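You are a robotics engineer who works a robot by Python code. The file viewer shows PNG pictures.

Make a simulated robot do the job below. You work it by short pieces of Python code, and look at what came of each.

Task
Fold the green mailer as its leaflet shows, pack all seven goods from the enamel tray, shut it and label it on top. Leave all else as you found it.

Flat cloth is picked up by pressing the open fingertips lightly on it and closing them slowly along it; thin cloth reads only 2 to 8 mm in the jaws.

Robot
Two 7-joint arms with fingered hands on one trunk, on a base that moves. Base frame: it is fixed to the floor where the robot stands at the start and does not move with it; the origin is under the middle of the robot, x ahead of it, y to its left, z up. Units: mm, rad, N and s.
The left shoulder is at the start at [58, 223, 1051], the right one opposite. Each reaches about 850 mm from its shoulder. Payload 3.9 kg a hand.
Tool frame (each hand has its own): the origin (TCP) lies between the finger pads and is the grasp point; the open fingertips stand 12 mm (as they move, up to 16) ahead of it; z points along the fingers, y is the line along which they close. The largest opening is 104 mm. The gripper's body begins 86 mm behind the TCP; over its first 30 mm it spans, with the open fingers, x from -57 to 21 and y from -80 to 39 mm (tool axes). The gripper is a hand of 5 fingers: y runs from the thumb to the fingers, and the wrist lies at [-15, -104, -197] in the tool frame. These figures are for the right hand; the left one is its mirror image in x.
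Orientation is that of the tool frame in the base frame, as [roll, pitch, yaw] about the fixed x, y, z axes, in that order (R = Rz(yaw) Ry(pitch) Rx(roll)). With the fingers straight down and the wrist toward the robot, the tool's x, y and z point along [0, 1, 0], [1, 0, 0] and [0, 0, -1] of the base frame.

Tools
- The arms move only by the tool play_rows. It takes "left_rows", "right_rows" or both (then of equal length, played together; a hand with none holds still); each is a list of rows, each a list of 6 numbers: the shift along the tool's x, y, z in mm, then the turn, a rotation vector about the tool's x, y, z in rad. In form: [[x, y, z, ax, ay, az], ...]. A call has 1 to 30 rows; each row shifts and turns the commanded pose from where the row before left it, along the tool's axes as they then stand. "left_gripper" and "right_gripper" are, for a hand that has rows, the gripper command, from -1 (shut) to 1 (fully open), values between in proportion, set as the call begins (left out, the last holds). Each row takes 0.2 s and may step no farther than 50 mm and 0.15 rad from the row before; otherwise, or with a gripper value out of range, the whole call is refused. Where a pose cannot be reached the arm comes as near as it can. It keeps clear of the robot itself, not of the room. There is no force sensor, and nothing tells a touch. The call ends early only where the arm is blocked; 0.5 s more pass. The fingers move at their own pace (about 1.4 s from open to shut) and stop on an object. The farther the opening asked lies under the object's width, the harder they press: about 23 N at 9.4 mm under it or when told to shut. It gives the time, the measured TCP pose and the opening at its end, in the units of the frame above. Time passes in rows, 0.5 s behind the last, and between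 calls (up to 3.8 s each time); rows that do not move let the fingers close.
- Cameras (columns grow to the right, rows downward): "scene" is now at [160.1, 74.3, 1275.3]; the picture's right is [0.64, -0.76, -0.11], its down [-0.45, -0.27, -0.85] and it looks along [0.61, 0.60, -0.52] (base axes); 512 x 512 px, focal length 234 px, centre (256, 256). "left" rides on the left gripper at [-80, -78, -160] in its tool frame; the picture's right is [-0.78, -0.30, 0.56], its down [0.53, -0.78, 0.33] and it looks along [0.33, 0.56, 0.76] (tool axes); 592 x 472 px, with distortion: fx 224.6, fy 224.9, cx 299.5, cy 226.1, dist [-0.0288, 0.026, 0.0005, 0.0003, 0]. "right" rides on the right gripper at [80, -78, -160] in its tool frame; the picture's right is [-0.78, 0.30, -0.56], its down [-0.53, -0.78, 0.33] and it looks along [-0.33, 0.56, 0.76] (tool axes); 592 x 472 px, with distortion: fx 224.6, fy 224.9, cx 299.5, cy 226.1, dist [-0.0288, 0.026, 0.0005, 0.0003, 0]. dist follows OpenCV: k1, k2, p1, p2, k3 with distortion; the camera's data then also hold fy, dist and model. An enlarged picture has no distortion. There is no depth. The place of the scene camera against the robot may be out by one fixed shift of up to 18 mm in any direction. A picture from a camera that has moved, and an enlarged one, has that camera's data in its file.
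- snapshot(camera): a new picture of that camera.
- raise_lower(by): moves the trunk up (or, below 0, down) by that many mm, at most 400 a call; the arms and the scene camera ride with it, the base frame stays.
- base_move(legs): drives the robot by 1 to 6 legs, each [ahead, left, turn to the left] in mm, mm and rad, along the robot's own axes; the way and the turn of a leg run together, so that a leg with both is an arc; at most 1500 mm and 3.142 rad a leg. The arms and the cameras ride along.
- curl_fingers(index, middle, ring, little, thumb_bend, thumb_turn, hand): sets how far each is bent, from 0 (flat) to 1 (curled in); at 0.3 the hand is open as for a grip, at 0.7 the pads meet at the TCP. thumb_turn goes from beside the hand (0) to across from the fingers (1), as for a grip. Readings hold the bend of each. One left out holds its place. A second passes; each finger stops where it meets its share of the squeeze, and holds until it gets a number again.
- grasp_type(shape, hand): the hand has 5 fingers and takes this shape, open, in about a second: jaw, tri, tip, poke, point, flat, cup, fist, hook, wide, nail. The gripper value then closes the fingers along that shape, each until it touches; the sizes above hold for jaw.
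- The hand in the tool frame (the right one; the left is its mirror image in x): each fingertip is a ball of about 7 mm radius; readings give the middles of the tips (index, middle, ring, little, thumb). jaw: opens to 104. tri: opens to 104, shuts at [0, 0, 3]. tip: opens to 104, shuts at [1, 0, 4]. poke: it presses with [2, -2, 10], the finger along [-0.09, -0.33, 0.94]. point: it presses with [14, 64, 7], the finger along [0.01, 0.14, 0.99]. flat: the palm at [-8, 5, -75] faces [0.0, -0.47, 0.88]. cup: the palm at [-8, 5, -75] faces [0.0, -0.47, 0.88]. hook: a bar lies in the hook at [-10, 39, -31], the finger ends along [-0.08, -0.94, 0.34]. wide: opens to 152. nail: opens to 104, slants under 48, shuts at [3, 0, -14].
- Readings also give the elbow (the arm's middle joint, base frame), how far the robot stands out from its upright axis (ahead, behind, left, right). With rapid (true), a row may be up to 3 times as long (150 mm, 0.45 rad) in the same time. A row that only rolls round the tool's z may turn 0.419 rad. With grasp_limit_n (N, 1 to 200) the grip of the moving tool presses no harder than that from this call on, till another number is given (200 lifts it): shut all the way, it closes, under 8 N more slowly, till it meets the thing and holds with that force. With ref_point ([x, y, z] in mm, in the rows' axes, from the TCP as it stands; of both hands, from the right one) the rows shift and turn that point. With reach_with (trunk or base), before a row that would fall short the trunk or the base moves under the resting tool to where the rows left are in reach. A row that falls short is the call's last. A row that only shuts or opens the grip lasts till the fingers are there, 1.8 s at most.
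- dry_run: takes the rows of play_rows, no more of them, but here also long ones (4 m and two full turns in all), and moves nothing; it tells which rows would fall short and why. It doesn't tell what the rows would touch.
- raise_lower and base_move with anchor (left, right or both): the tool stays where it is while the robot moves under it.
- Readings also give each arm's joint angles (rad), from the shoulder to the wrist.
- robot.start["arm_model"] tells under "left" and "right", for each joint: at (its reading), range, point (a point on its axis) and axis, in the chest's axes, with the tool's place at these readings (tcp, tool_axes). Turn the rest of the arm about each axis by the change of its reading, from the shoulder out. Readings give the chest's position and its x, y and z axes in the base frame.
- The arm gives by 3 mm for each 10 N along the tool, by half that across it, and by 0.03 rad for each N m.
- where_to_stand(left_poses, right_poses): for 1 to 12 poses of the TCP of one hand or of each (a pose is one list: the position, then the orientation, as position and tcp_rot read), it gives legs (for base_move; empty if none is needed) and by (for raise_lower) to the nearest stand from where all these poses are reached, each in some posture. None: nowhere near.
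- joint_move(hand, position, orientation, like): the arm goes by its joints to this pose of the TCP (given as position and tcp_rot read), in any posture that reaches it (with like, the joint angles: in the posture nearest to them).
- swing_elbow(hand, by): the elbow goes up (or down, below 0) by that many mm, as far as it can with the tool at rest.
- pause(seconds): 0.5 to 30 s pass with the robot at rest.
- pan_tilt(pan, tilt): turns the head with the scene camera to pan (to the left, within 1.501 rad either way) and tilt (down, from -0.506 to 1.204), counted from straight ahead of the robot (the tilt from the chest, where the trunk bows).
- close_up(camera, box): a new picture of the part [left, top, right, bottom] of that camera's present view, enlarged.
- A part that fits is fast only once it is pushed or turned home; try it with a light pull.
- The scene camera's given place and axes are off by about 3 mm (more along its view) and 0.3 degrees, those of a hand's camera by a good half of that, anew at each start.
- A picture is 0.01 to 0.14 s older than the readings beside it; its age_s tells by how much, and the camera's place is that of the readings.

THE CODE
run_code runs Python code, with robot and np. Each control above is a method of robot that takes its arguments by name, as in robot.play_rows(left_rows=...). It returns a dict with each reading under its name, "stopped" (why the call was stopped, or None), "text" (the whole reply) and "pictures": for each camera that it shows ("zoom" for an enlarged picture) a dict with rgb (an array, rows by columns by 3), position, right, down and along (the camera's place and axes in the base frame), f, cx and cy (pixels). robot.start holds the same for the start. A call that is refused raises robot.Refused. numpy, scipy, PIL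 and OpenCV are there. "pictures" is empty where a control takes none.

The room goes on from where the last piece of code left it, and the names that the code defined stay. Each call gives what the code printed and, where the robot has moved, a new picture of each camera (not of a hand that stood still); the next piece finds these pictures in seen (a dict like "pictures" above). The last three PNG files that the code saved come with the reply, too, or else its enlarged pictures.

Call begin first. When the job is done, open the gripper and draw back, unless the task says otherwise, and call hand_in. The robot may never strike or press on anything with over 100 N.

Request:
begin()

```text
The code runs in /workdir/runs/start0.
t: 0.0
left_position: [369.3, 458.7, 1035.2]
left_tcp_rot: [3.141, 0.004, 1.573]
left_gripper_width: 103.5
left_shape: jaw
left_bend: [0.3, 0.3, 0.3, 0.3, 0.3, 0.97]
left_fingertips: [[-5.6, 58.3, 2.6], [10.9, 59.7, 4.2], [27.9, 60.2, -1.0], [43.3, 57.3, -18.8], [-0.4, -58.7, 2.0]]
left_joint angles: [1.159, 1.864, -0.489, 2.011, 1.77, -1.34, 0.298]
left_elbow: [-5.8, 538.2, 1113.4]
right_position: [428.8, 82.4, 986.8]
right_tcp_rot: [-3.14, 0.001, 1.57]
right_gripper_width: 103.7
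right_shape: jaw
right_bend: [0.3, 0.3, 0.3, 0.3, 0.3, 0.97]
right_fingertips: [[6.0, 58.0, 3.1], [-11.0, 58.9, 4.5], [-28.1, 58.9, 0.2], [-43.3, 56.6, -18.4], [0.2, -59.4, 1.9]]
right_joint angles: [2.185, 0.106, -1.553, 1.843, -1.761, 1.618, -1.41]
right_elbow: [352.2, -234.8, 1192.6]
trunk travel left (down, up): [-175.0, 216.0]
robot x, y, heading: [0.6, -0.1, 0.0]
stands out: [505.0, 424.0, 611.0, 290.0]
chest position: [19.1, 3.2, 1057.6]
chest axes: [[0.9859, -0.0004, -0.1673], [0.0, 1.0, -0.0024], [0.1673, 0.0024, 0.9859]]
head pan, tilt: [0.712, 0.415]
at 0 s; pictures: scene, right, left
```

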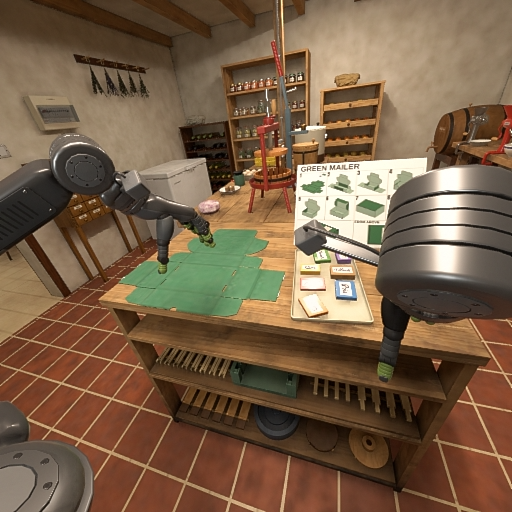

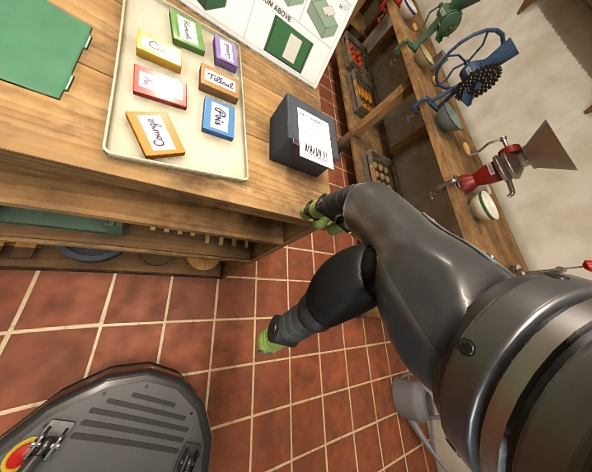

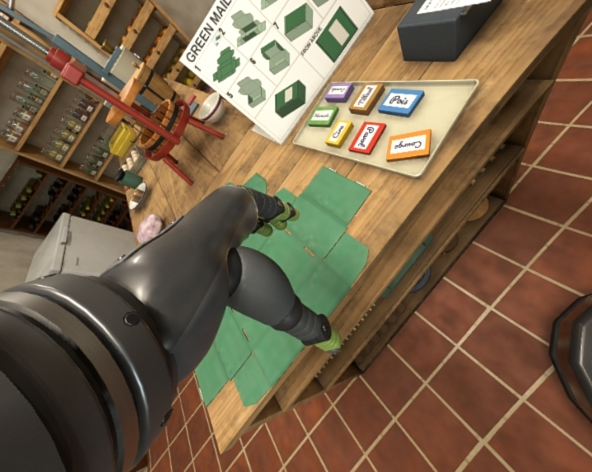

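```python
import time
print(robot.start.keys())
print(robot.start['arm_model'])
for k,v in robot.start['pictures'].items():
    print(k,{a:b for a,b in v.items() if a!='rgb'})
r=robot.close_up(camera='scene',box=[285,150,435,300])
print(r['text'])
r=robot.close_up(camera='left',box=[170,0,390,175])
r=robot.close_up(camera='scene',box=[110,190,310,350])
```

```text
dict_keys(['stopped', 'text', 't', 'left_position', 'left_tcp_rot', 'left_gripper_width', 'left_shape', 'left_bend', 'left_fingertips', 'left_joint angles', 'left_elbow', 'right_position', 'right_tcp_rot', 'right_gripper_width', 'right_shape', 'right_bend', 'right_fingertips', 'right_joint angles', 'right_elbow', 'trunk travel left (down, up)', 'robot x, y, heading', 'stands out', 'chest position', 'chest axes', 'head pan, tilt', 'pictures', 'arm_model'])
{'left': {'at': [1.1582, 1.86349, -0.48799, 2.01027, 1.76924, -1.34076, 0.29897], 'range': [[-1.15192, 2.96706], [-0.40143, 2.56563], [-2.56563, 2.56563], [0.03491, 2.51327], [-2.86234, 2.86234], [-2.00713, 2.00713], [-3.00197, 3.00197]], 'point': [[39.1, 151.0, 0.9], [39.0, 220.5, 1.0], [13.0, 314.6, 12.6], [-32.4, 536.8, 52.2], [47.2, 527.6, 110.0], [212.7, 468.8, 217.0], [252.7, 468.9, 179.3]], 'axis': [[0.0004, -1.0, -0.0024], [0.4003, -0.002, 0.9164], [0.2648, -0.9571, -0.1177], [0.5873, 0.2569, -0.7675], [-0.8048, 0.2858, -0.5201], [-0.1999, -0.9557, -0.216], [-0.7276, -0.0029, 0.686]], 'slides': [False, False, False, False, False, False, False], 'tcp': [348.9, 454.4, 40.1], 'tool_axes': [[-0.0023, 1.0, 0.0017], [0.9857, 0.002, 0.1683], [0.1683, 0.0021, -0.9857]]}, 'right': {'at': [2.18568, 0.10559, -1.55387, 1.84237, -1.76174, 1.61792, -1.41058], 'range': [[-1.15192, 2.96706], [-0.40143, 2.56563], [-2.56563, 2.56563], [0.03491, 2.51327], [-2.86234, 2.86234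], [-2.00713, 2.00713], [-3.00197, 3.00197]], 'point': [[39.2, -156.1, 0.2], [39.2, -225.6, 0.0], [119.0, -236.0, 56.4], [306.7, -240.6, 189.6], [308.8, -141.8, 193.3], [279.0, 61.0, 176.9], [319.0, 61.1, 139.1]], 'axis': [[0.0004, -1.0, -0.0024], [0.5775, 0.0022, -0.8164], [0.8119, -0.1065, 0.574], [-0.5788, -0.019, 0.8152], [-0.1447, 0.9862, -0.0798], [-0.6781, -0.1576, -0.7179], [0.7266, 0.0033, -0.6871]], 'slides': [False, False, False, False, False, False, False], 'tcp': [414.9, 76.8, -0.1], 'tool_axes': [[-0.0011, 1.0, 0.0036], [0.986, 0.0005, 0.1668], [0.1668, 0.0038, -0.986]]}}
scene {'position': array([ 160.1,   74.3, 1275.3]), 'right': array([ 0.6445, -0.757 , -0.1075]), 'down': array([-0.4545, -0.2662, -0.8501]), 'along': array([ 0.6149,  0.5967, -0.5156]), 'f': 233.6, 'cx': 256.0, 'cy': 256.0, 'age_s': 0.089}
right {'position': array([ 350.8,  163. , 1146.4]), 'right': array([ 0.2967, -0.7755,  0.5572]), 'down': array([-0.7771, -0.5352, -0.3312]), 'along': array([ 0.5551, -0.3348, -0.7615]), 'f': 224.6, 'cx': 299.5, 'cy': 226.1, 'fy': 224.9, 'dist': array([-0.0288,  0.026 ,  0.0005,  0.0003,  0.    ]), 'model': 'radial', 'age_s': 0.116}
left {'position': array([ 293.1,  380.3, 1193.9]), 'right': array([-0.2941, -0.7784, -0.5545]), 'down': array([-0.7781,  0.532 , -0.3339]), 'along': array([ 0.555 ,  0.3333, -0.7623]), 'f': 224.6, 'cx': 299.5, 'cy': 226.1, 'fy': 224.9, 'dist': array([-0.0288,  0.026 ,  0.0005,  0.0003,  0.    ]), 'model': 'radial', 'age_s': 0.087}
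3.41 times; it has an f, cx and cy of its own
at 0 s; pictures: 002_zoom.png, 003_zoom.png, 004_zoom.png
```

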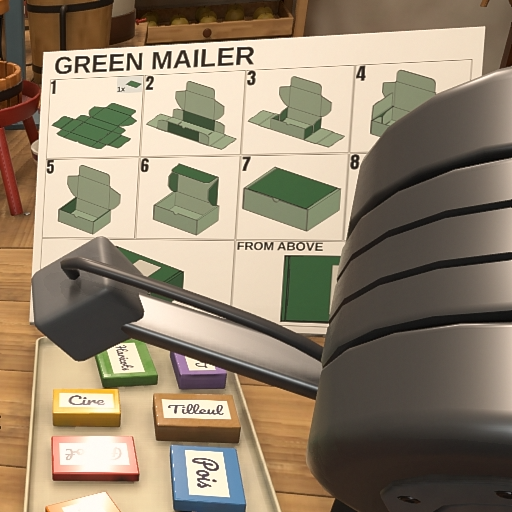

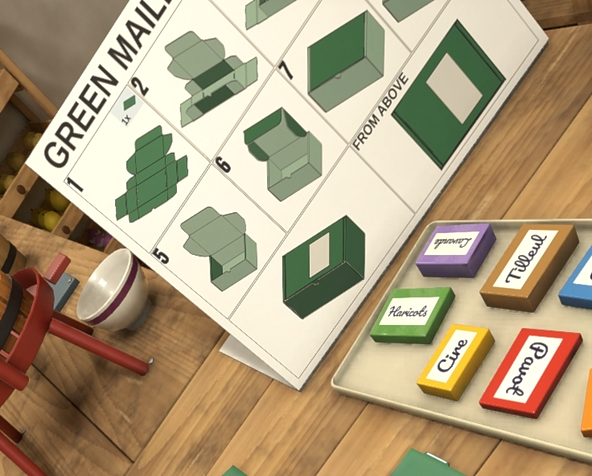

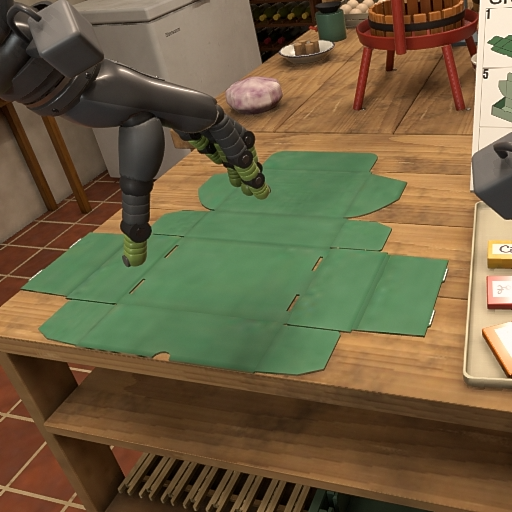

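```python
lib = r'''
import numpy as np, cv2, time
from scipy.spatial.transform import Rotation as Rot
from PIL import Image, ImageDraw
np.set_printoptions(precision=3, suppress=True, linewidth=160)
S={}
def upd(r):
    for k,v in r.items():
        if k not in ('pictures','text'): S[k]=v
    S['last_text']=r.get('text')
    return r
def Rm(rpy): return Rot.from_euler('xyz',rpy).as_matrix()
def rpy(R): return Rot.from_matrix(R).as_euler('xyz')
def pose(h): return np.array(S[h+'_position'],float), Rm(S[h+'_tcp_rot'])
def unit(v):
    v=np.array(v,float); return v/np.linalg.norm(v)
def Rax(ax,a): return Rot.from_rotvec(unit(ax)*a).as_matrix()
def ray(c,u,v):
    x=(u-c['cx'])/c['f']; y=(v-c['cy'])/c.get('fy',c['f'])
    if c.get('dist') is not None:
        K=np.array([[c['f'],0,c['cx']],[0,c.get('fy',c['f']),c['cy']],[0,0,1]])
        x,y=cv2.undistortPoints(np.array([[[u,v]]],float),K,np.array(c['dist'],float))[0,0]
    return np.array(c['position'],float), unit(x*np.array(c['right'])+y*np.array(c['down'])+np.array(c['along']))
def hitz(c,u,v,z):
    o,d=ray(c,u,v); return o+d*(z-o[2])/d[2]
def proj(c,P):
    P=np.atleast_2d(np.array(P,float))-np.array(c['position'])
    z=P@np.array(c['along']); x=P@np.array(c['right'])/z; y=P@np.array(c['down'])/z
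    if c.get('dist') is not None:
        k1,k2,p1,p2,k3=c['dist']; r2=x*x+y*y; s=1+k1*r2+k2*r2*r2+k3*r2**3
        x,y=x*s+2*p1*x*y+p2*(r2+2*x*x), y*s+p1*(r2+2*y*y)+2*p2*x*y
    return np.stack([c['cx']+c['f']*x, c['cy']+c.get('fy',c['f'])*y],1)
def tri(obs):
    A=np.zeros((3,3)); b=np.zeros(3); rs=[ray(*o) for o in obs]
    for o,d in rs:
        M=np.eye(3)-np.outer(d,d); A+=M; b+=M@o
    p=np.linalg.solve(A,b)
    return p,[float(np.linalg.norm(np.cross(p-o,d))) for o,d in rs]
def rows_to(p0,R0,p1,R1,n):
    rv=Rot.from_matrix(R0.T@R1).as_rotvec(); out=[]; R=R0
    for i in range(n):
        out.append(list(map(float,list(R.T@((p1-p0)/n))+list(rv/n))))
        R=R@Rot.from_rotvec(rv/n).as_matrix()
    return out
def nsteps(p0,R0,p1,R1,step=40,ast=0.12):
    return max(1,int(np.ceil(max(np.linalg.norm(p1-p0)/step,np.linalg.norm(Rot.from_matrix(R0.T@R1).as_rotvec())/ast))))
'''
open('/workdir/lib0.py','w').write(lib)
exec(lib)
upd(robot.start)
st=robot.start['pictures']
# table estimate: triangulate tray goods
for name,obs in {'courge':[(st['scene'],313,304),(st['right'],155,133),(st['left'],409,144)],
  'pois':[(st['scene'],345,289),(st['right'],219,117),(st['left'],400,100)],
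  'cire':[(st['scene'],310,268),(st['right'],158,48),(st['left'],338,132)]}.items():
    print(name,tri(obs))
p,R=pose('right')
p1=np.array([380,-250,1030.])
r=upd(robot.play_rows(right_rows=rows_to(p,R,p1,R,9)))
print(r['text'])
r=robot.close_up(camera='scene',box=[288,152,428,262])
```

```text
courge (array([562.04 , 285.61 , 845.796]), [3.903244348474209, 2.7343014774142347, 2.44939822124183])
pois (array([662.644, 243.703, 844.728]), [3.3165422730342957, 2.6199469479816826, 2.7612768759211703])
cire (array([695.454, 368.249, 849.611]), [3.219754964462254, 2.090946201152093, 2.0938697588203667])
t: 2.4
left_position: [368.9, 458.6, 1035.2]
left_tcp_rot: [3.14, 0.004, 1.573]
left_gripper_width: 103.5
left_shape: jaw
left_bend: [0.3, 0.3, 0.3, 0.3, 0.3, 0.97]
left_fingertips: [[-5.6, 58.3, 2.6], [10.9, 59.7, 4.2], [27.9, 60.2, -1.0], [43.3, 57.3, -18.8], [-0.4, -58.7, 2.0]]
left_joint angles: [1.161, 1.868, -0.503, 2.007, 1.772, -1.332, 0.293]
left_elbow: [-7.2, 540.6, 1109.8]
right_position: [379.9, -253.6, 1029.6]
right_tcp_rot: [-3.141, -0.001, 1.572]
right_gripper_width: 103.7
right_shape: jaw
right_bend: [0.3, 0.3, 0.3, 0.3, 0.3, 0.97]
right_fingertips: [[6.0, 58.0, 3.1], [-11.0, 58.9, 4.5], [-28.1, 58.9, 0.2], [-43.3, 56.6, -18.4], [0.2, -59.4, 1.9]]
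right_joint angles: [2.224, 1.241, -1.361, 2.339, -1.566, 1.648, -2.053]
right_elbow: [165.8, -528.4, 1114.5]
right joints allow a turn about the tool's z of: [4.538, -0.698]
trunk travel left (down, up): [-175.0, 216.0]
robot x, y, heading: [0.6, -0.1, 0.0]
stands out: [456.0, 424.0, 608.0, 593.0]
chest position: [17.1, -0.1, 1058.3]
chest axes: [[0.9864, 0.0, -0.1646], [-0.0001, 1.0, -0.0004], [0.1646, 0.0004, 0.9864]]
head pan, tilt: [0.712, 0.415]
at 2 s; pictures: scene, right, 006_zoom.png
```

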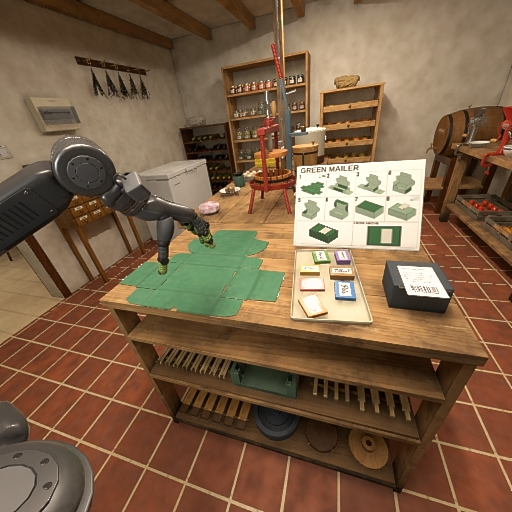

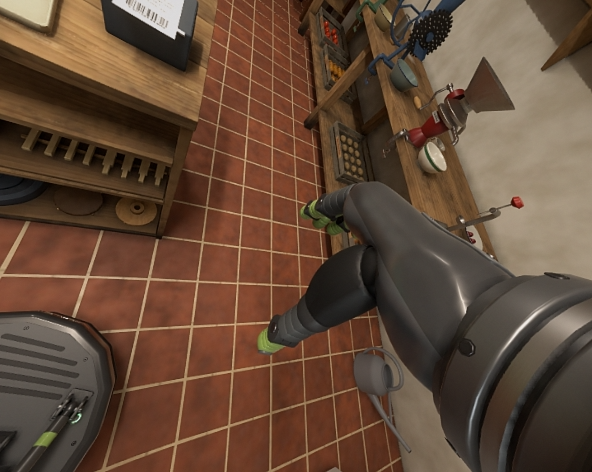

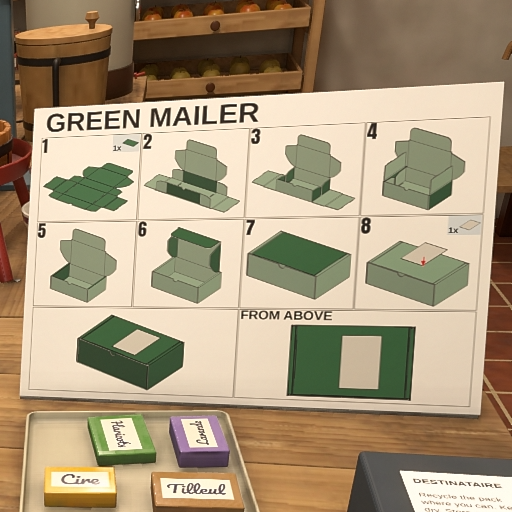

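```python
def zoom(cam,box,name=None,scale=2):
    r=robot.close_up(camera=cam,box=[int(b) for b in box]); c=r['pictures']['zoom']
    if name:
        im=Image.fromarray(c['rgb']); im=im.resize((im.width*scale,im.height*scale),Image.LANCZOS); im.save(name)
    return c
a=zoom('scene',[294,168,364,238],'a.png')
b=zoom('scene',[354,166,424,236],'b.png')
c=zoom('scene',[300,200,416,256],'c.png')
```

```text
at 2 s; pictures: a.png, b.png, c.png
```

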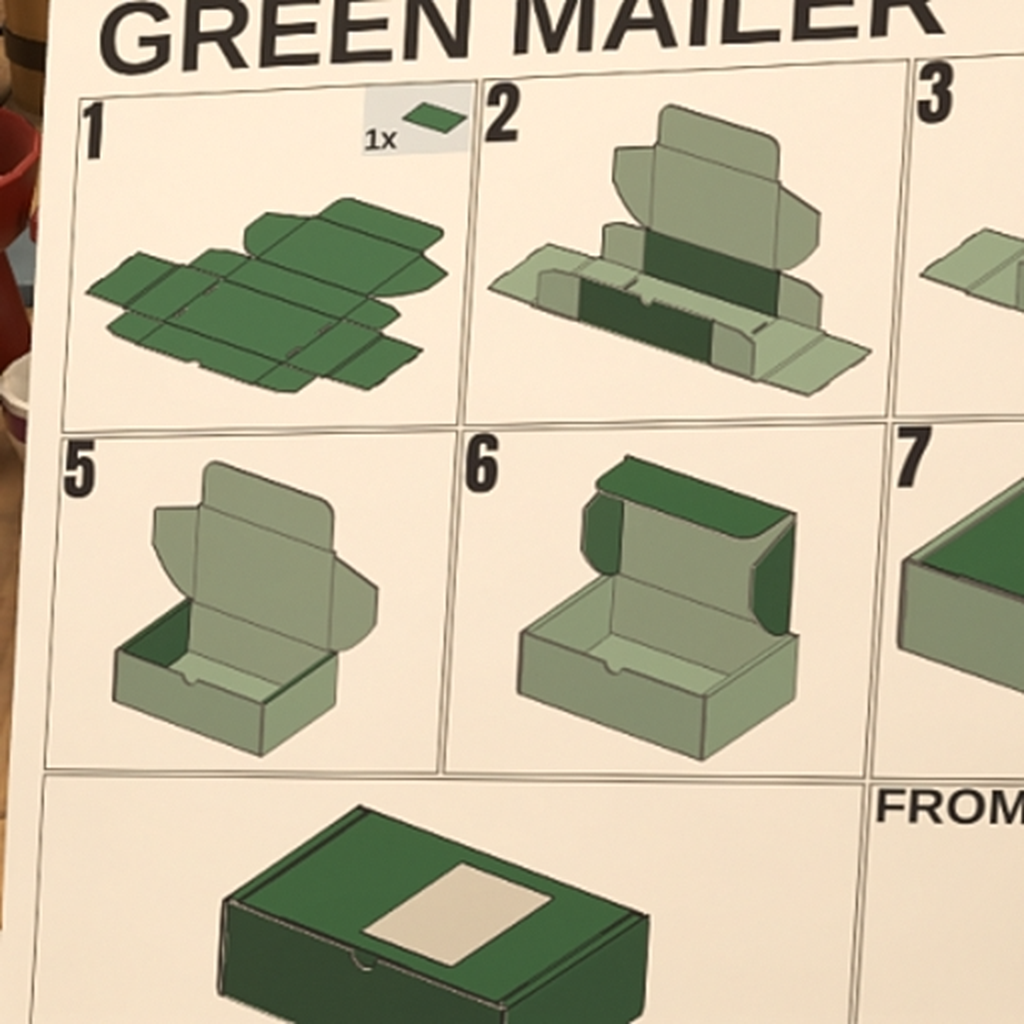

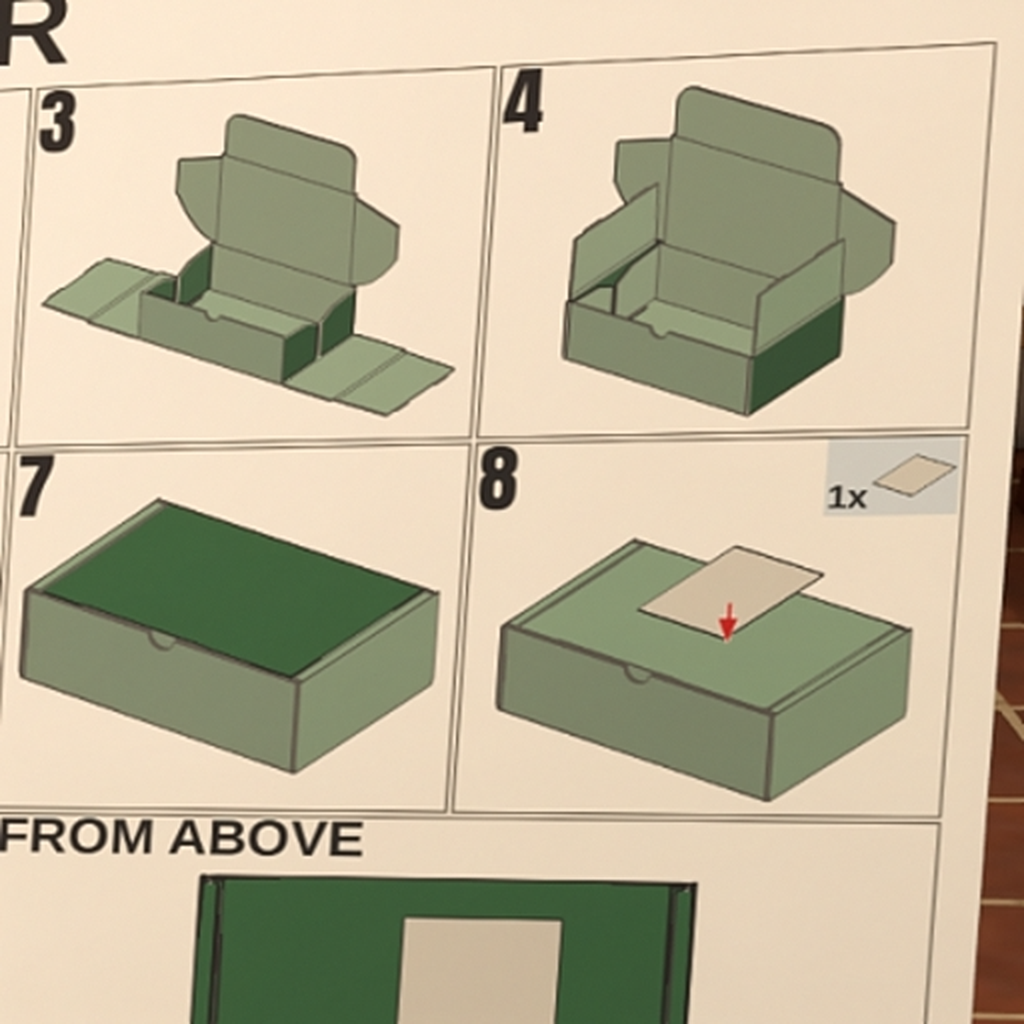

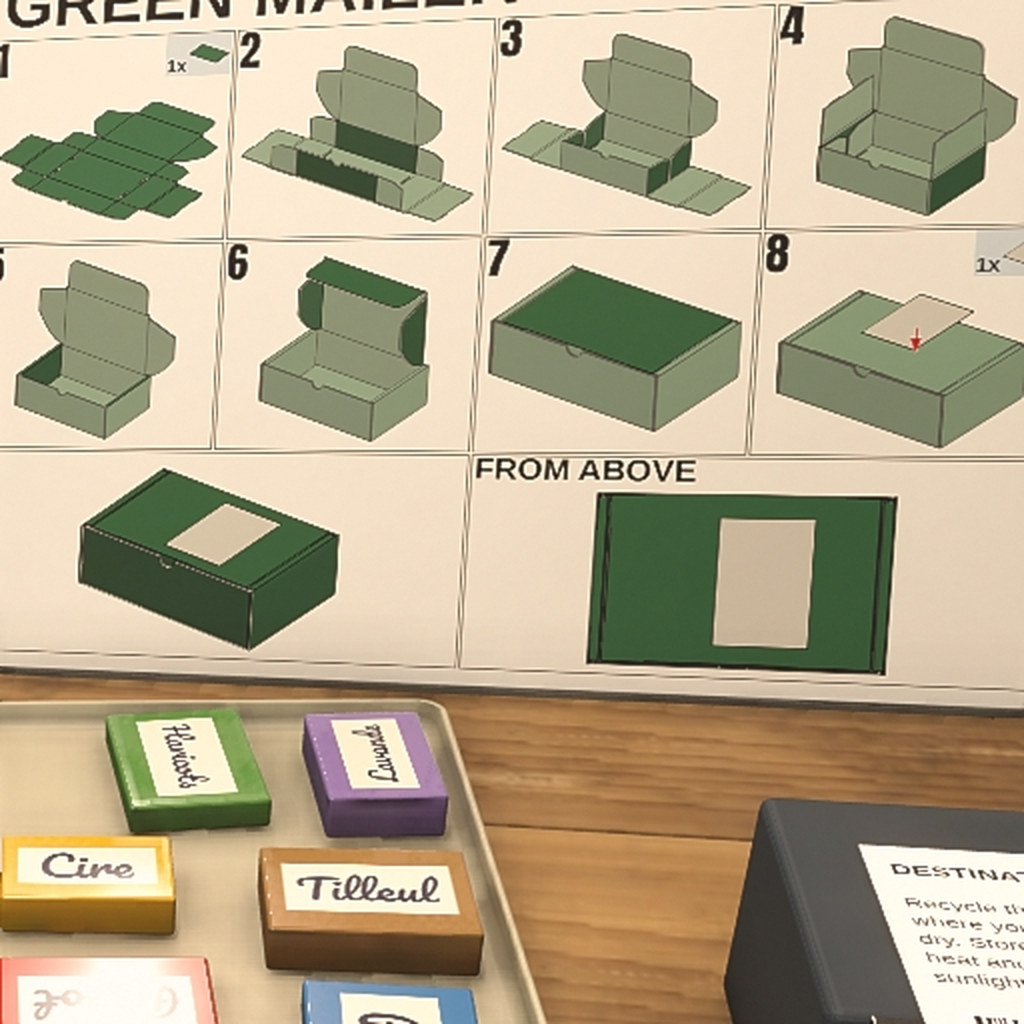

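```python
sc=robot.snapshot(camera='scene')['pictures']['scene']
print(tri([(st['scene'],100,301),(st['left'],222,452)]))
print(tri([(st['scene'],292,319),(st['right'],105,150),(st['left'],427,177)]))
for z in (825,830):
    for uv in [(100,301),(489,357),(292,319),(373,322),(197,313),(127,299),(232,317)]:
        print(z,uv,hitz(sc,*uv,z))
a=zoom('scene',[370,240,470,340],'a.png')
b=zoom('scene',[280,235,380,335],'b.png')
```

```text
(array([236.931, 862.481, 814.667]), [5.819203726448883, 5.819203726448902])
(array([492.034, 301.329, 847.74 ]), [1.9798146108897932, 6.10751099570292, 5.994879094163773])
825 (100, 301) [231.529 857.618 825.   ]
825 (489, 357) [644.751 -52.423 825.   ]
825 (292, 319) [511.554 315.788 825.   ]
825 (373, 322) [612.444 152.384 825.   ]
825 (197, 313) [381.576 543.864 825.   ]
825 (127, 299) [288.99  787.934 825.   ]
825 (232, 317) [427.591 450.272 825.   ]
830 (100, 301) [230.715 848.924 830.   ]
830 (489, 357) [639.367 -51.05  830.   ]
830 (292, 319) [507.643 313.088 830.   ]
830 (373, 322) [607.417 151.492 830.   ]
830 (197, 313) [379.103 538.641 830.   ]
830 (127, 299) [287.541 780.011 830.   ]
830 (232, 317) [424.609 446.084 830.   ]
at 2 s; pictures: a.png, b.png
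```

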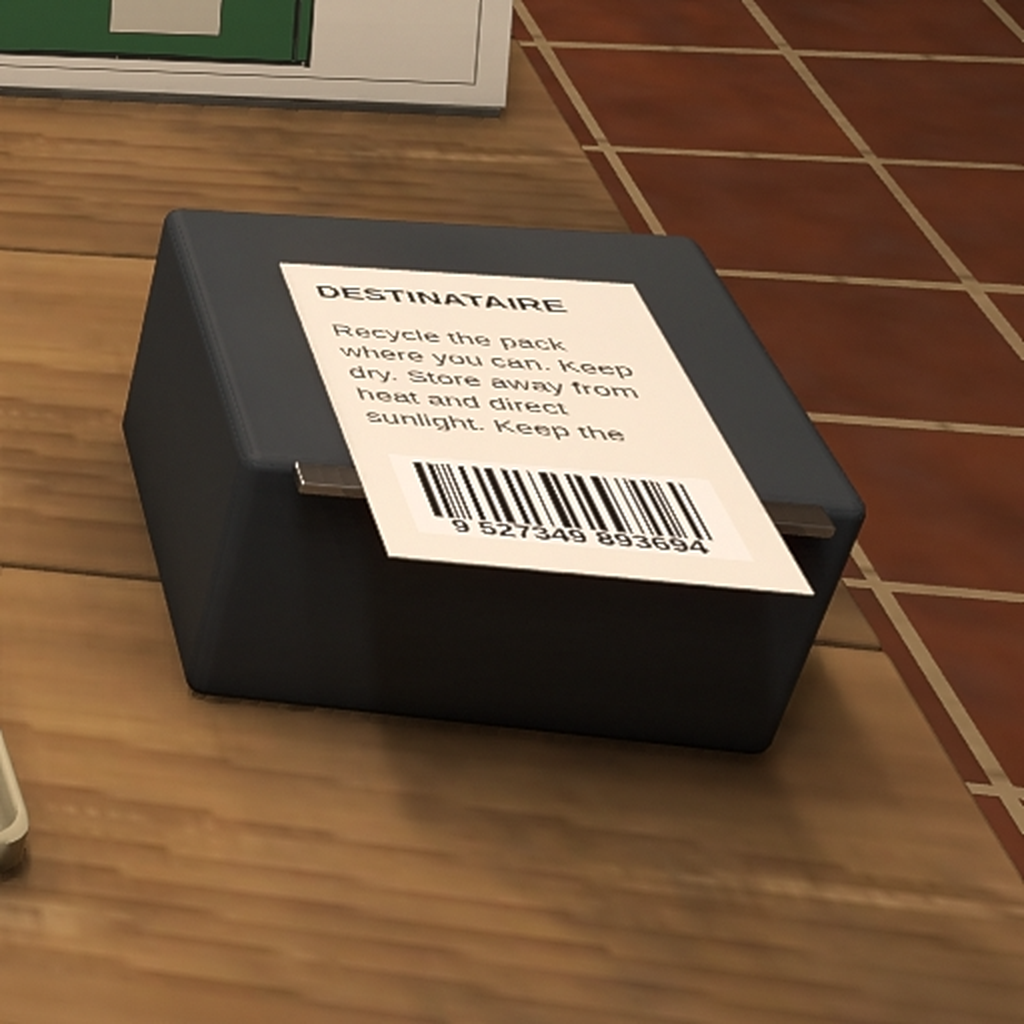

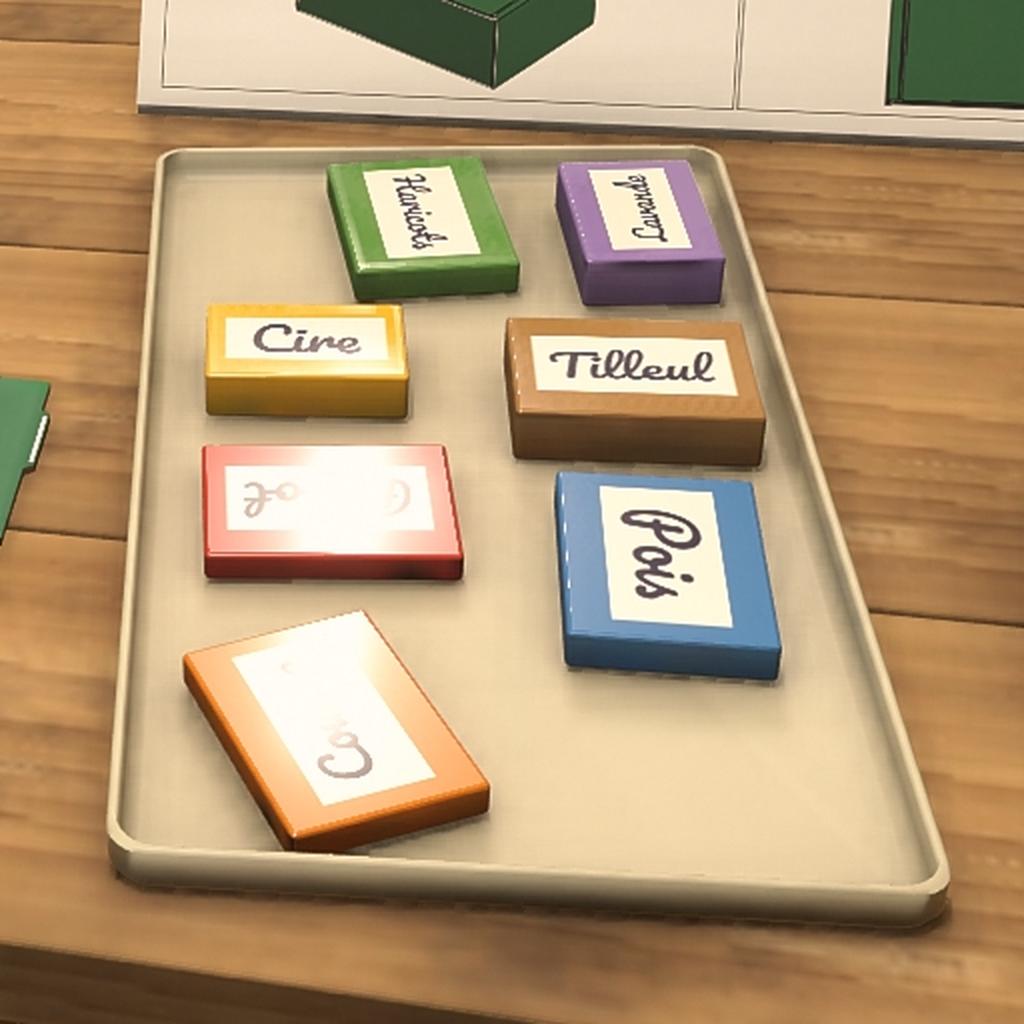

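```python
ims=[]
for pan,tilt in [(1.5,0.9),(0.4,1.2),(-1.3,0.9)]:
    r=upd(robot.pan_tilt(pan=pan,tilt=tilt)); c=r['pictures']['scene'] if 'scene' in r['pictures'] else robot.snapshot(camera='scene')['pictures']['scene']
    ims.append(c)
Image.fromarray(np.hstack([c['rgb'] for c in ims])).save('a.png')
print(r['text'])
```

```text
t: 7.7
left_position: [369.2, 458.6, 1035.0]
left_tcp_rot: [3.141, 0.004, 1.573]
left_gripper_width: 103.5
left_shape: jaw
left_bend: [0.3, 0.3, 0.3, 0.3, 0.3, 0.97]
left_fingertips: [[-5.6, 58.3, 2.6], [10.9, 59.7, 4.2], [27.9, 60.2, -1.0], [43.3, 57.3, -18.8], [-0.4, -58.7, 2.0]]
left_joint angles: [1.161, 1.868, -0.501, 2.009, 1.772, -1.332, 0.293]
left_elbow: [-7.2, 540.6, 1109.8]
right_position: [380.1, -253.4, 1030.1]
right_tcp_rot: [-3.14, 0.001, 1.57]
right_gripper_width: 103.7
right_shape: jaw
right_bend: [0.3, 0.3, 0.3, 0.3, 0.3, 0.97]
right_fingertips: [[6.0, 58.0, 3.1], [-11.0, 58.9, 4.5], [-28.1, 58.9, 0.2], [-43.3, 56.6, -18.4], [0.2, -59.4, 1.9]]
right_joint angles: [2.225, 1.239, -1.361, 2.337, -1.566, 1.651, -2.051]
right_elbow: [164.9, -526.3, 1113.3]
trunk travel left (down, up): [-175.0, 216.0]
robot x, y, heading: [0.6, -0.1, 0.0]
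stands out: [457.0, 424.0, 609.0, 593.0]
chest position: [17.3, 0.1, 1058.3]
chest axes: [[0.9863, -0.0001, -0.1648], [0.0, 1.0, -0.0005], [0.1648, 0.0005, 0.9863]]
head pan, tilt: [-1.3, 0.899]
at 8 s; pictures: scene, a.png
```

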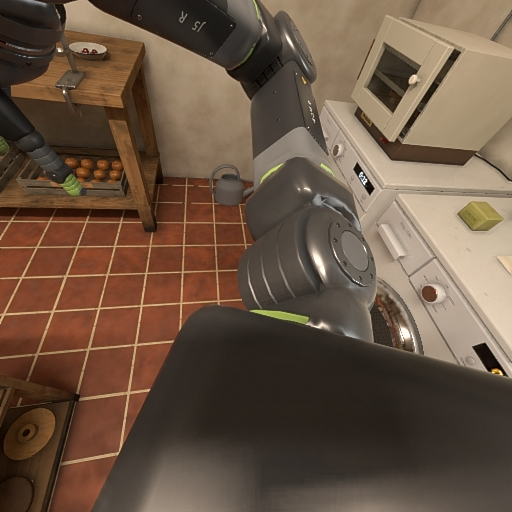

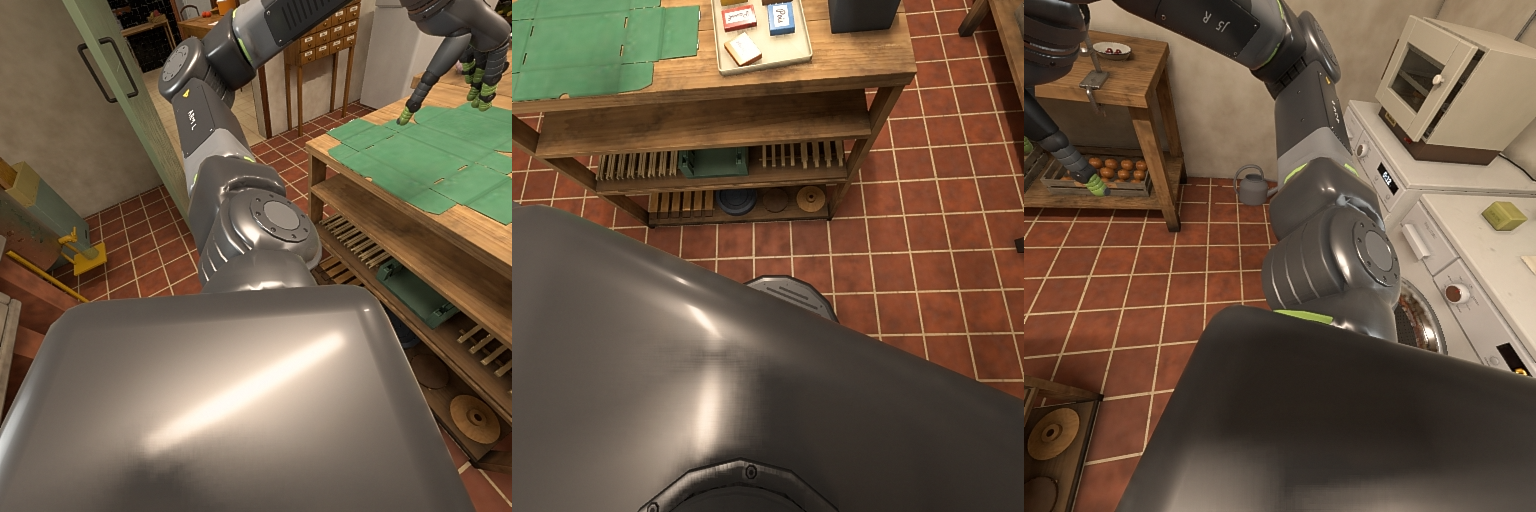

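```python
c=ims[0]
for uv in [(160,185),(188,228),(90,275),(90,302),(60,310)]:
    print(uv,hitz(c,*uv,0))
c=ims[2]
for uv in [(420,300),(330,200)]:
    print(uv,hitz(c,*uv,850))
for z in (200,280):
    print(hitz(st['right'],185,385,z),hitz(st['right'],210,440,z),hitz(st['right'],120,367,z),hitz(ims[1],280,277,z),hitz(ims[1],322,315,z))
r=upd(robot.pan_tilt(pan=1.5,tilt=0.3))
```

```text
(160, 185) [-957.971 2163.271    0.   ]
(188, 228) [-586.902 1465.991    0.   ]
(90, 275) [-1312.328  1143.664     0.   ]
(90, 302) [-1217.87    906.238     0.   ]
(60, 310) [-1427.747   878.959     0.   ]
(420, 300) [-245.132 -398.086  850.   ]
(330, 200) [ -30.346 -634.666  850.   ]
[240.537 -70.924 200.   ] [ 130.497 -226.375  200.   ] [237.218 130.045 200.   ] [256.87   38.193 200.   ] [ 175.018 -179.416  200.   ]
[249.858 -51.15  280.   ] [ 149.119 -193.46   280.   ] [246.819 132.831 280.   ] [246.201  37.149 280.   ] [ 170.824 -163.245  280.   ]
at 11 s; pictures: scene
```

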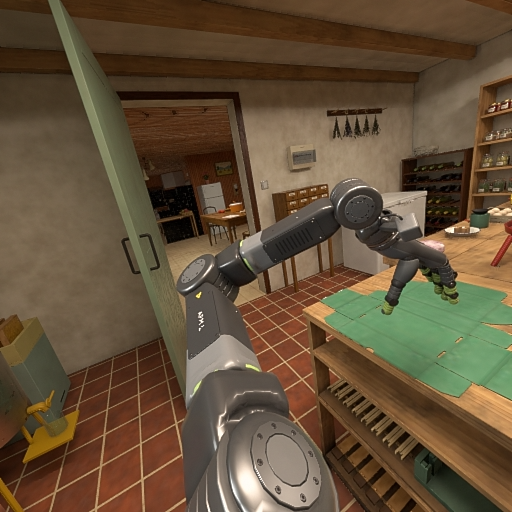

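```python
r=upd(robot.base_move(legs=[[60,200,0],[0,0,0.427],[20,300,0]]))
print(r['text'])
r=upd(robot.pan_tilt(pan=0,tilt=0.6))
```

```text
t: 15.7
left_position: [97.9, 1048.9, 1033.6]
left_tcp_rot: [-3.142, 0.005, 2.005]
left_gripper_width: 103.5
left_shape: jaw
left_bend: [0.3, 0.3, 0.3, 0.3, 0.3, 0.97]
left_fingertips: [[-5.6, 58.3, 2.6], [10.9, 59.7, 4.2], [27.9, 60.2, -1.0], [43.3, 57.3, -18.8], [-0.4, -58.7, 2.0]]
left_joint angles: [1.161, 1.868, -0.503, 2.007, 1.772, -1.332, 0.293]
left_elbow: [-275.9, 965.3, 1114.2]
right_position: [404.5, 408.4, 1030.6]
right_tcp_rot: [-3.14, 0.001, 2.002]
right_gripper_width: 103.7
right_shape: jaw
right_bend: [0.3, 0.3, 0.3, 0.3, 0.3, 0.97]
right_fingertips: [[6.0, 58.0, 3.1], [-11.0, 58.9, 4.5], [-28.1, 58.9, 0.2], [-43.3, 56.6, -18.4], [0.2, -59.4, 1.9]]
right_joint angles: [2.225, 1.237, -1.361, 2.337, -1.566, 1.651, -2.049]
right_elbow: [323.8, 72.3, 1116.2]
trunk travel left (down, up): [-176.0, 215.0]
robot x, y, heading: [-45.9, 478.2, 0.428]
stands out: [457.0, 424.0, 609.0, 592.0]
chest position: [-31.2, 485.7, 1058.3]
chest axes: [[0.8963, 0.4117, -0.1648], [-0.4176, 0.9087, -0.0012], [0.1492, 0.0699, 0.9863]]
head pan, tilt: [1.499, 0.298]
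at 18 s; pictures: scene, right, left
```

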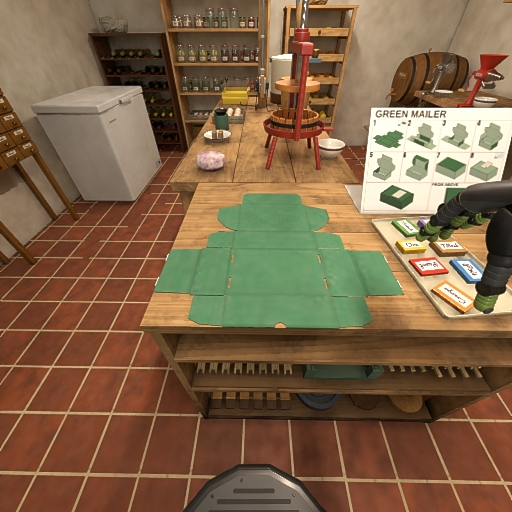

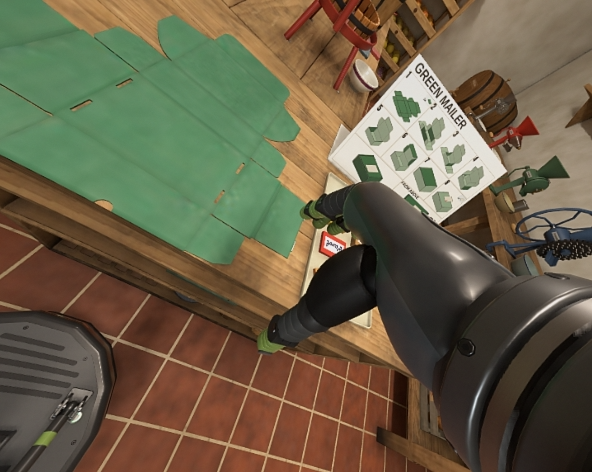

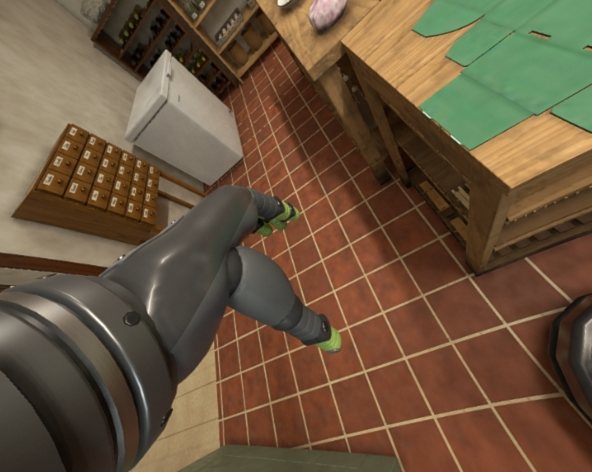

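```python
lib1 = r'''
TH=0.427
Q=Rax([0,0,1],-TH)   # base -> table frame
def pose(h): return Q@np.array(S[h+'_position'],float), Q@Rm(S[h+'_tcp_rot'])
def camT(c):
    c=dict(c)
    for k in ('position','right','down','along'): c[k]=Q@np.array(c[k],float)
    return c
def snap(cam): return camT(robot.snapshot(camera=cam)['pictures'][cam])
def zoom(cam,box,name=None,scale=2):
    r=robot.close_up(camera=cam,box=[int(b) for b in box]); c=camT(r['pictures']['zoom'])
    if name:
        im=Image.fromarray(c['rgb']); im=im.resize((int(im.width*scale),int(im.height*scale)),Image.LANCZOS); im.save(name)
    return c
def ortho(c,x0,x1,y0,y1,z,ppm=2):
    # top view: up = +x, left = +y
    xs=np.arange(x1,x0,-1/ppm); ys=np.arange(y1,y0,-1/ppm)
    X,Y=np.meshgrid(xs,ys,indexing='ij')
    uv=proj(c,np.stack([X.ravel(),Y.ravel(),np.full(X.size,z)],1)).reshape(X.shape+(2,)).astype(np.float32)
    return cv2.remap(c['rgb'],uv[...,0],uv[...,1],cv2.INTER_CUBIC)
def grid(im,x0,x1,y0,y1,ppm=2,step=50):
    im=Image.fromarray(im); d=ImageDraw.Draw(im,'RGBA')
    for x in range(int(np.ceil(x0/step)*step),int(x1)+1,step):
        d.line([(0,(x1-x)*ppm),(im.width,(x1-x)*ppm)],fill=(255,255,255,70)); d.text((2,(x1-x)*ppm),str(x),fill=(255,255,0,255))
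    for y in range(int(np.ceil(y0/step)*step),int(y1)+1,step):
        d.line([((y1-y)*ppm,0),((y1-y)*ppm,im.height)],fill=(255,255,255,70)); d.text(((y1-y)*ppm+2,2),str(y),fill=(255,255,0,255))
    return im
'''
open('/workdir/lib1.py','w').write(lib1); exec(lib1)
z1=zoom('scene',[150,200,290,340],'a.png')
z2=zoom('scene',[270,200,410,340],'b.png')
z3=zoom('right',[0,0,320,280],'c.png')
zl=zoom('left',[400,0,592,200])
sc=snap('scene')
print(sc['position'],sc['along'])
```

```text
[ 330.881  455.573 1254.2  ] [ 0.721  0.004 -0.693]
at 18 s; pictures: a.png, b.png, c.png
```

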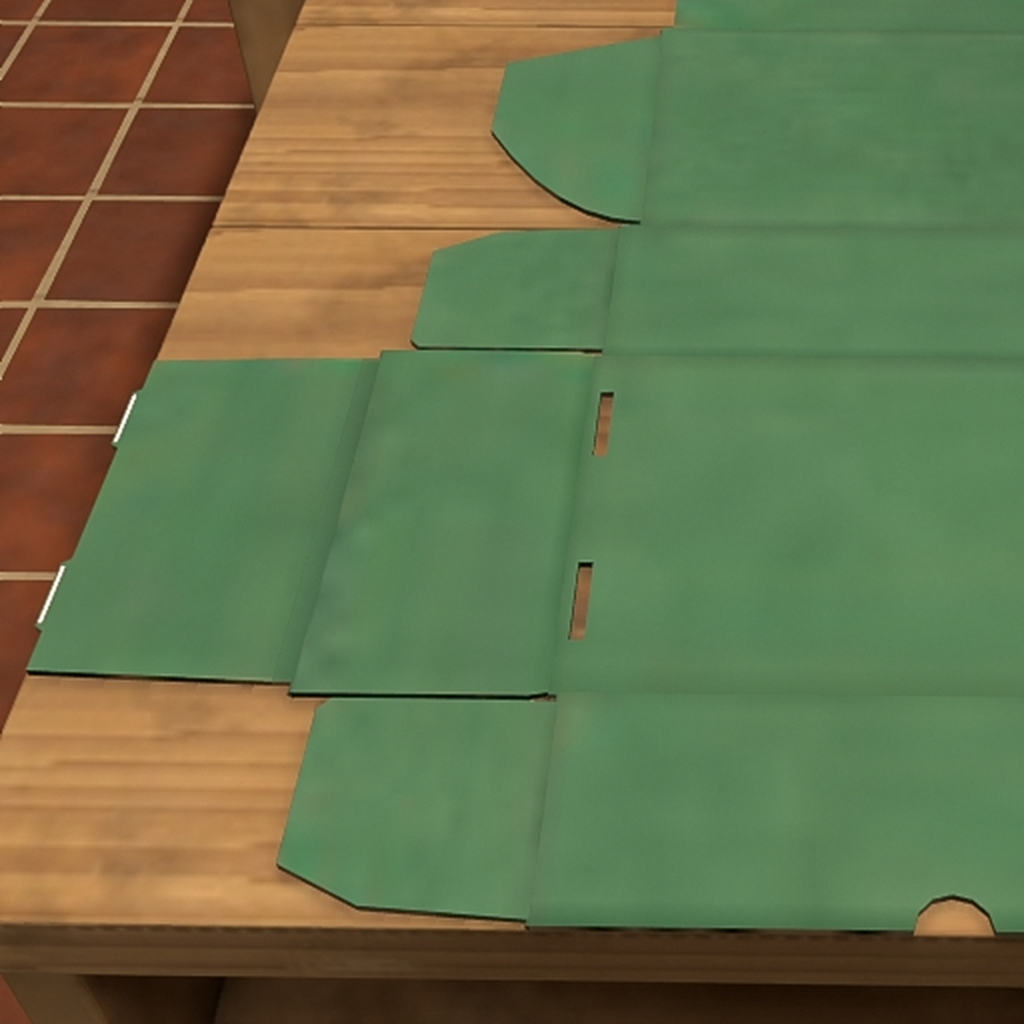

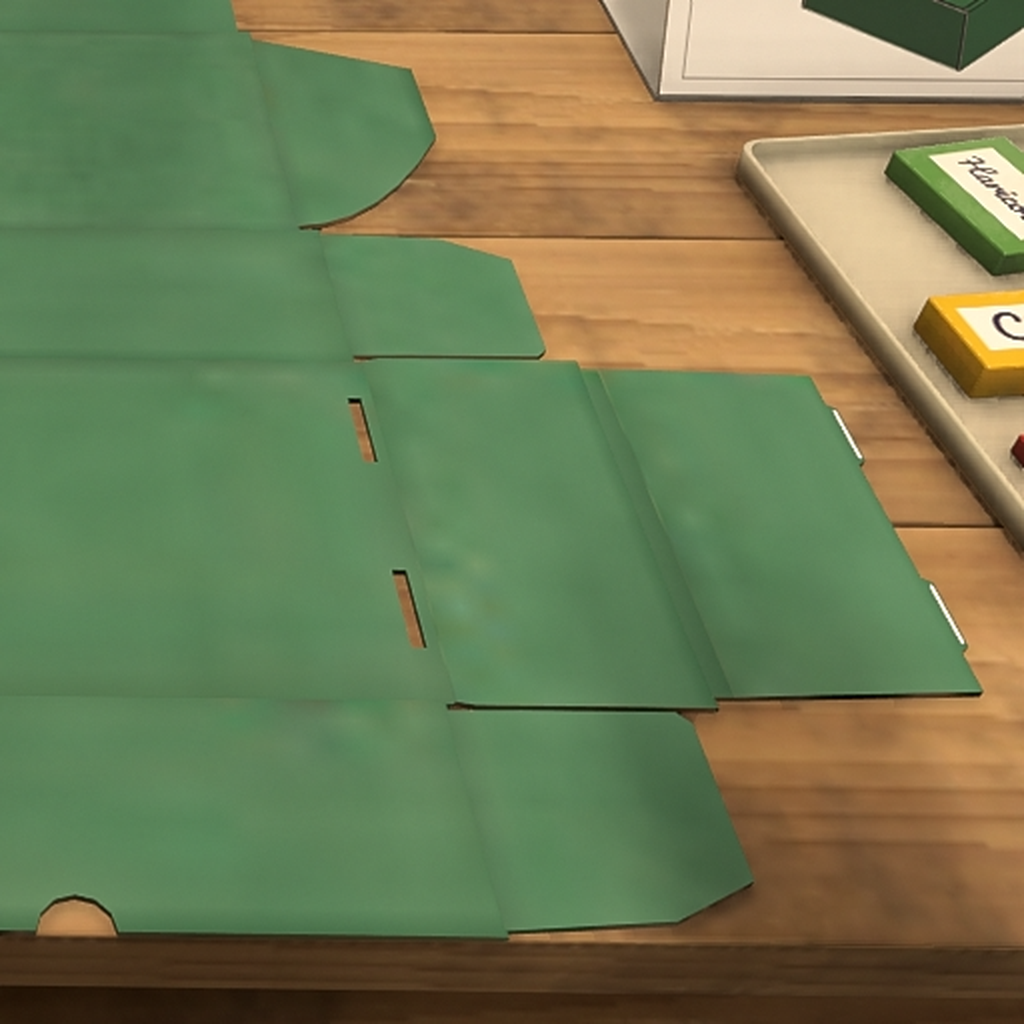

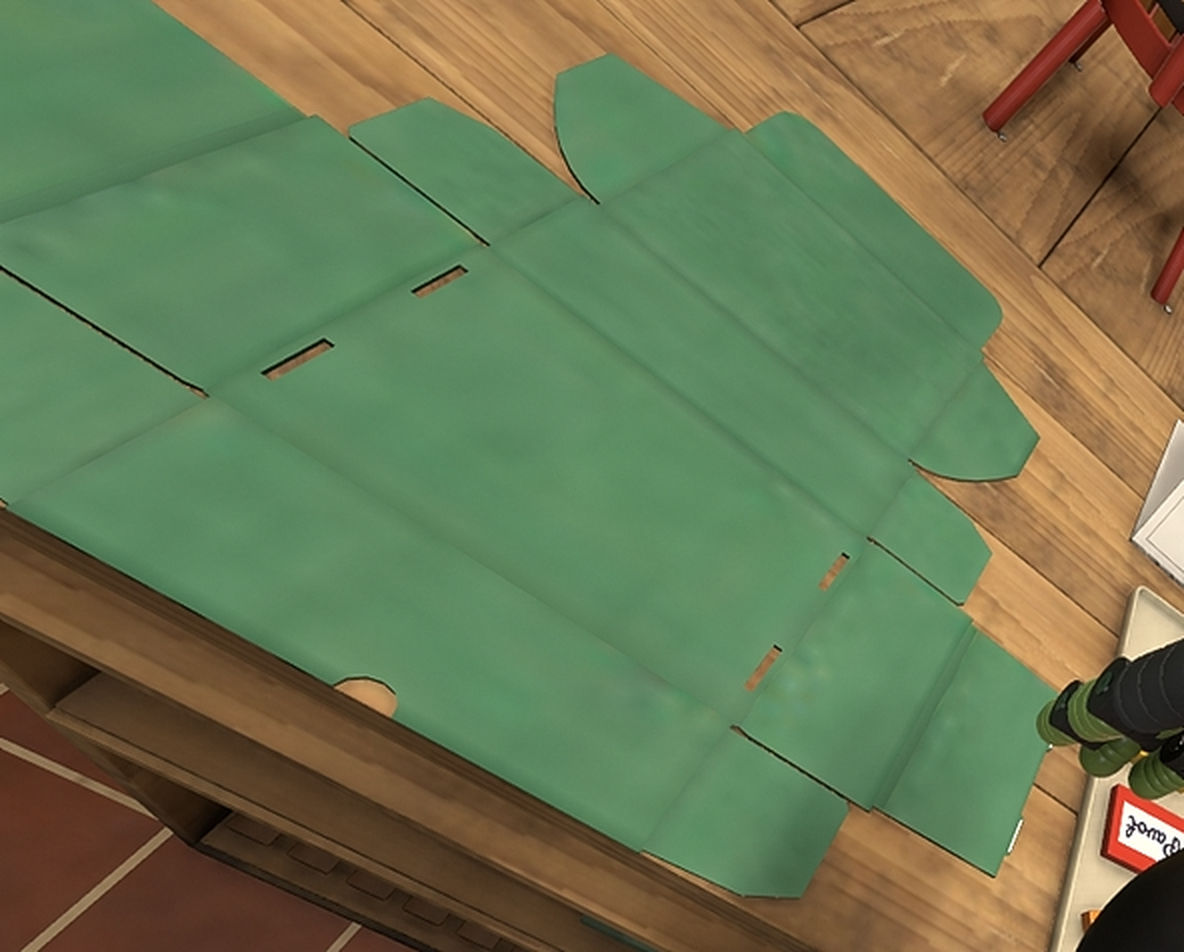

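```python
lib2 = r'''
CMD={}
def cur(h):
    return CMD[h] if h in CMD else pose(h)
def resync(*hs):
    for h in hs or ('left','right'): CMD.pop(h,None)
def report(hs=('left','right')):
    for h in hs:
        p,R=pose(h); s=f"{h}: p={p.round(1)} w={S[h+'_gripper_width']}"
        if h in CMD:
            s+=f" err={(p-CMD[h][0]).round(1)} aerr={(Rot.from_matrix(R@CMD[h][1].T).as_rotvec()).round(3)}"
        print(s)
def path_rows(p,R,wps,ns):
    rows=[]
    for (p1,R1),n in zip(wps,ns):
        rows+=rows_to(p,R,p1,R1,n); p,R=p1,R1
    return rows
def go(left=None,right=None,step=35,ast=0.12,n=None,lg=None,rg=None,quiet=False,**kw):
    """left/right: (p,R) or list of those, table frame"""
    W={}
    for h,w in (('left',left),('right',right)):
        if w is None: continue
        if isinstance(w,tuple): w=[w]
        p,R=cur(h); ww=[]
        for a,b in w:
            p=p if a is None else np.array(a,float); R=R if b is None else b; ww.append((p,R))
        W[h]=ww
    m=max(len(w) for w in W.values())
    for h in W: W[h]=W[h]+[W[h][-1]]*(m-len(W[h]))
    ns=[]
    for i in range(m):
        k=1
        for h in W:
            p0,R0=cur(h) if i==0 else W[h][i-1]
            k=max(k,nsteps(p0,R0,*W[h][i],step,ast))
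        ns.append(max(k,n or 1))
    rows={h:path_rows(*cur(h),W[h],ns) for h in W}
    N=sum(ns); r=None
    for s in range(0,N,30):
        a={h+'_rows':rows[h][s:s+30] for h in W}
        if s==0:
            if lg is not None: a['left_gripper']=lg
            if rg is not None: a['right_gripper']=rg
        r=upd(robot.play_rows(**a,**kw))
        if r['stopped']:
            print('STOPPED:',r['stopped']); 
            for h in W: print(h,'target',W[h][-1][0].round(1)); CMD.pop(h,None)
            report(tuple(W)); raise RuntimeError('stopped')
    for h in W: CMD[h]=W[h][-1]
    if not quiet: report(tuple(W))
    return r
def dry(h,wps):
    if isinstance(wps,tuple): wps=[wps]
    p,R=cur(h); rows=path_rows(p,R,[(np.array(a,float),b) for a,b in wps],[1]*len(wps))
    return robot.dry_run(**{h+'_rows':rows})['text']
RD=np.array([[0,1,0],[1,0,0],[0,0,-1.]]).T
'''
open('/workdir/lib2.py','w').write(lib2); exec(lib2)
report()
go(left=([560,720,1030],RD))
zl=zoom('left',[230,0,550,260],'a.png')
```

```text
left: p=[ 522.8  914.9 1033.9] w=103.5
right: p=[ 537.1  204.  1031.1] w=103.7
left: p=[ 560.7  718.2 1031.7] w=103.5 err=[ 0.7 -1.8  1.7] aerr=[ 0.003 -0.004  0.   ]
at 19 s; pictures: scene, left, a.png
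```

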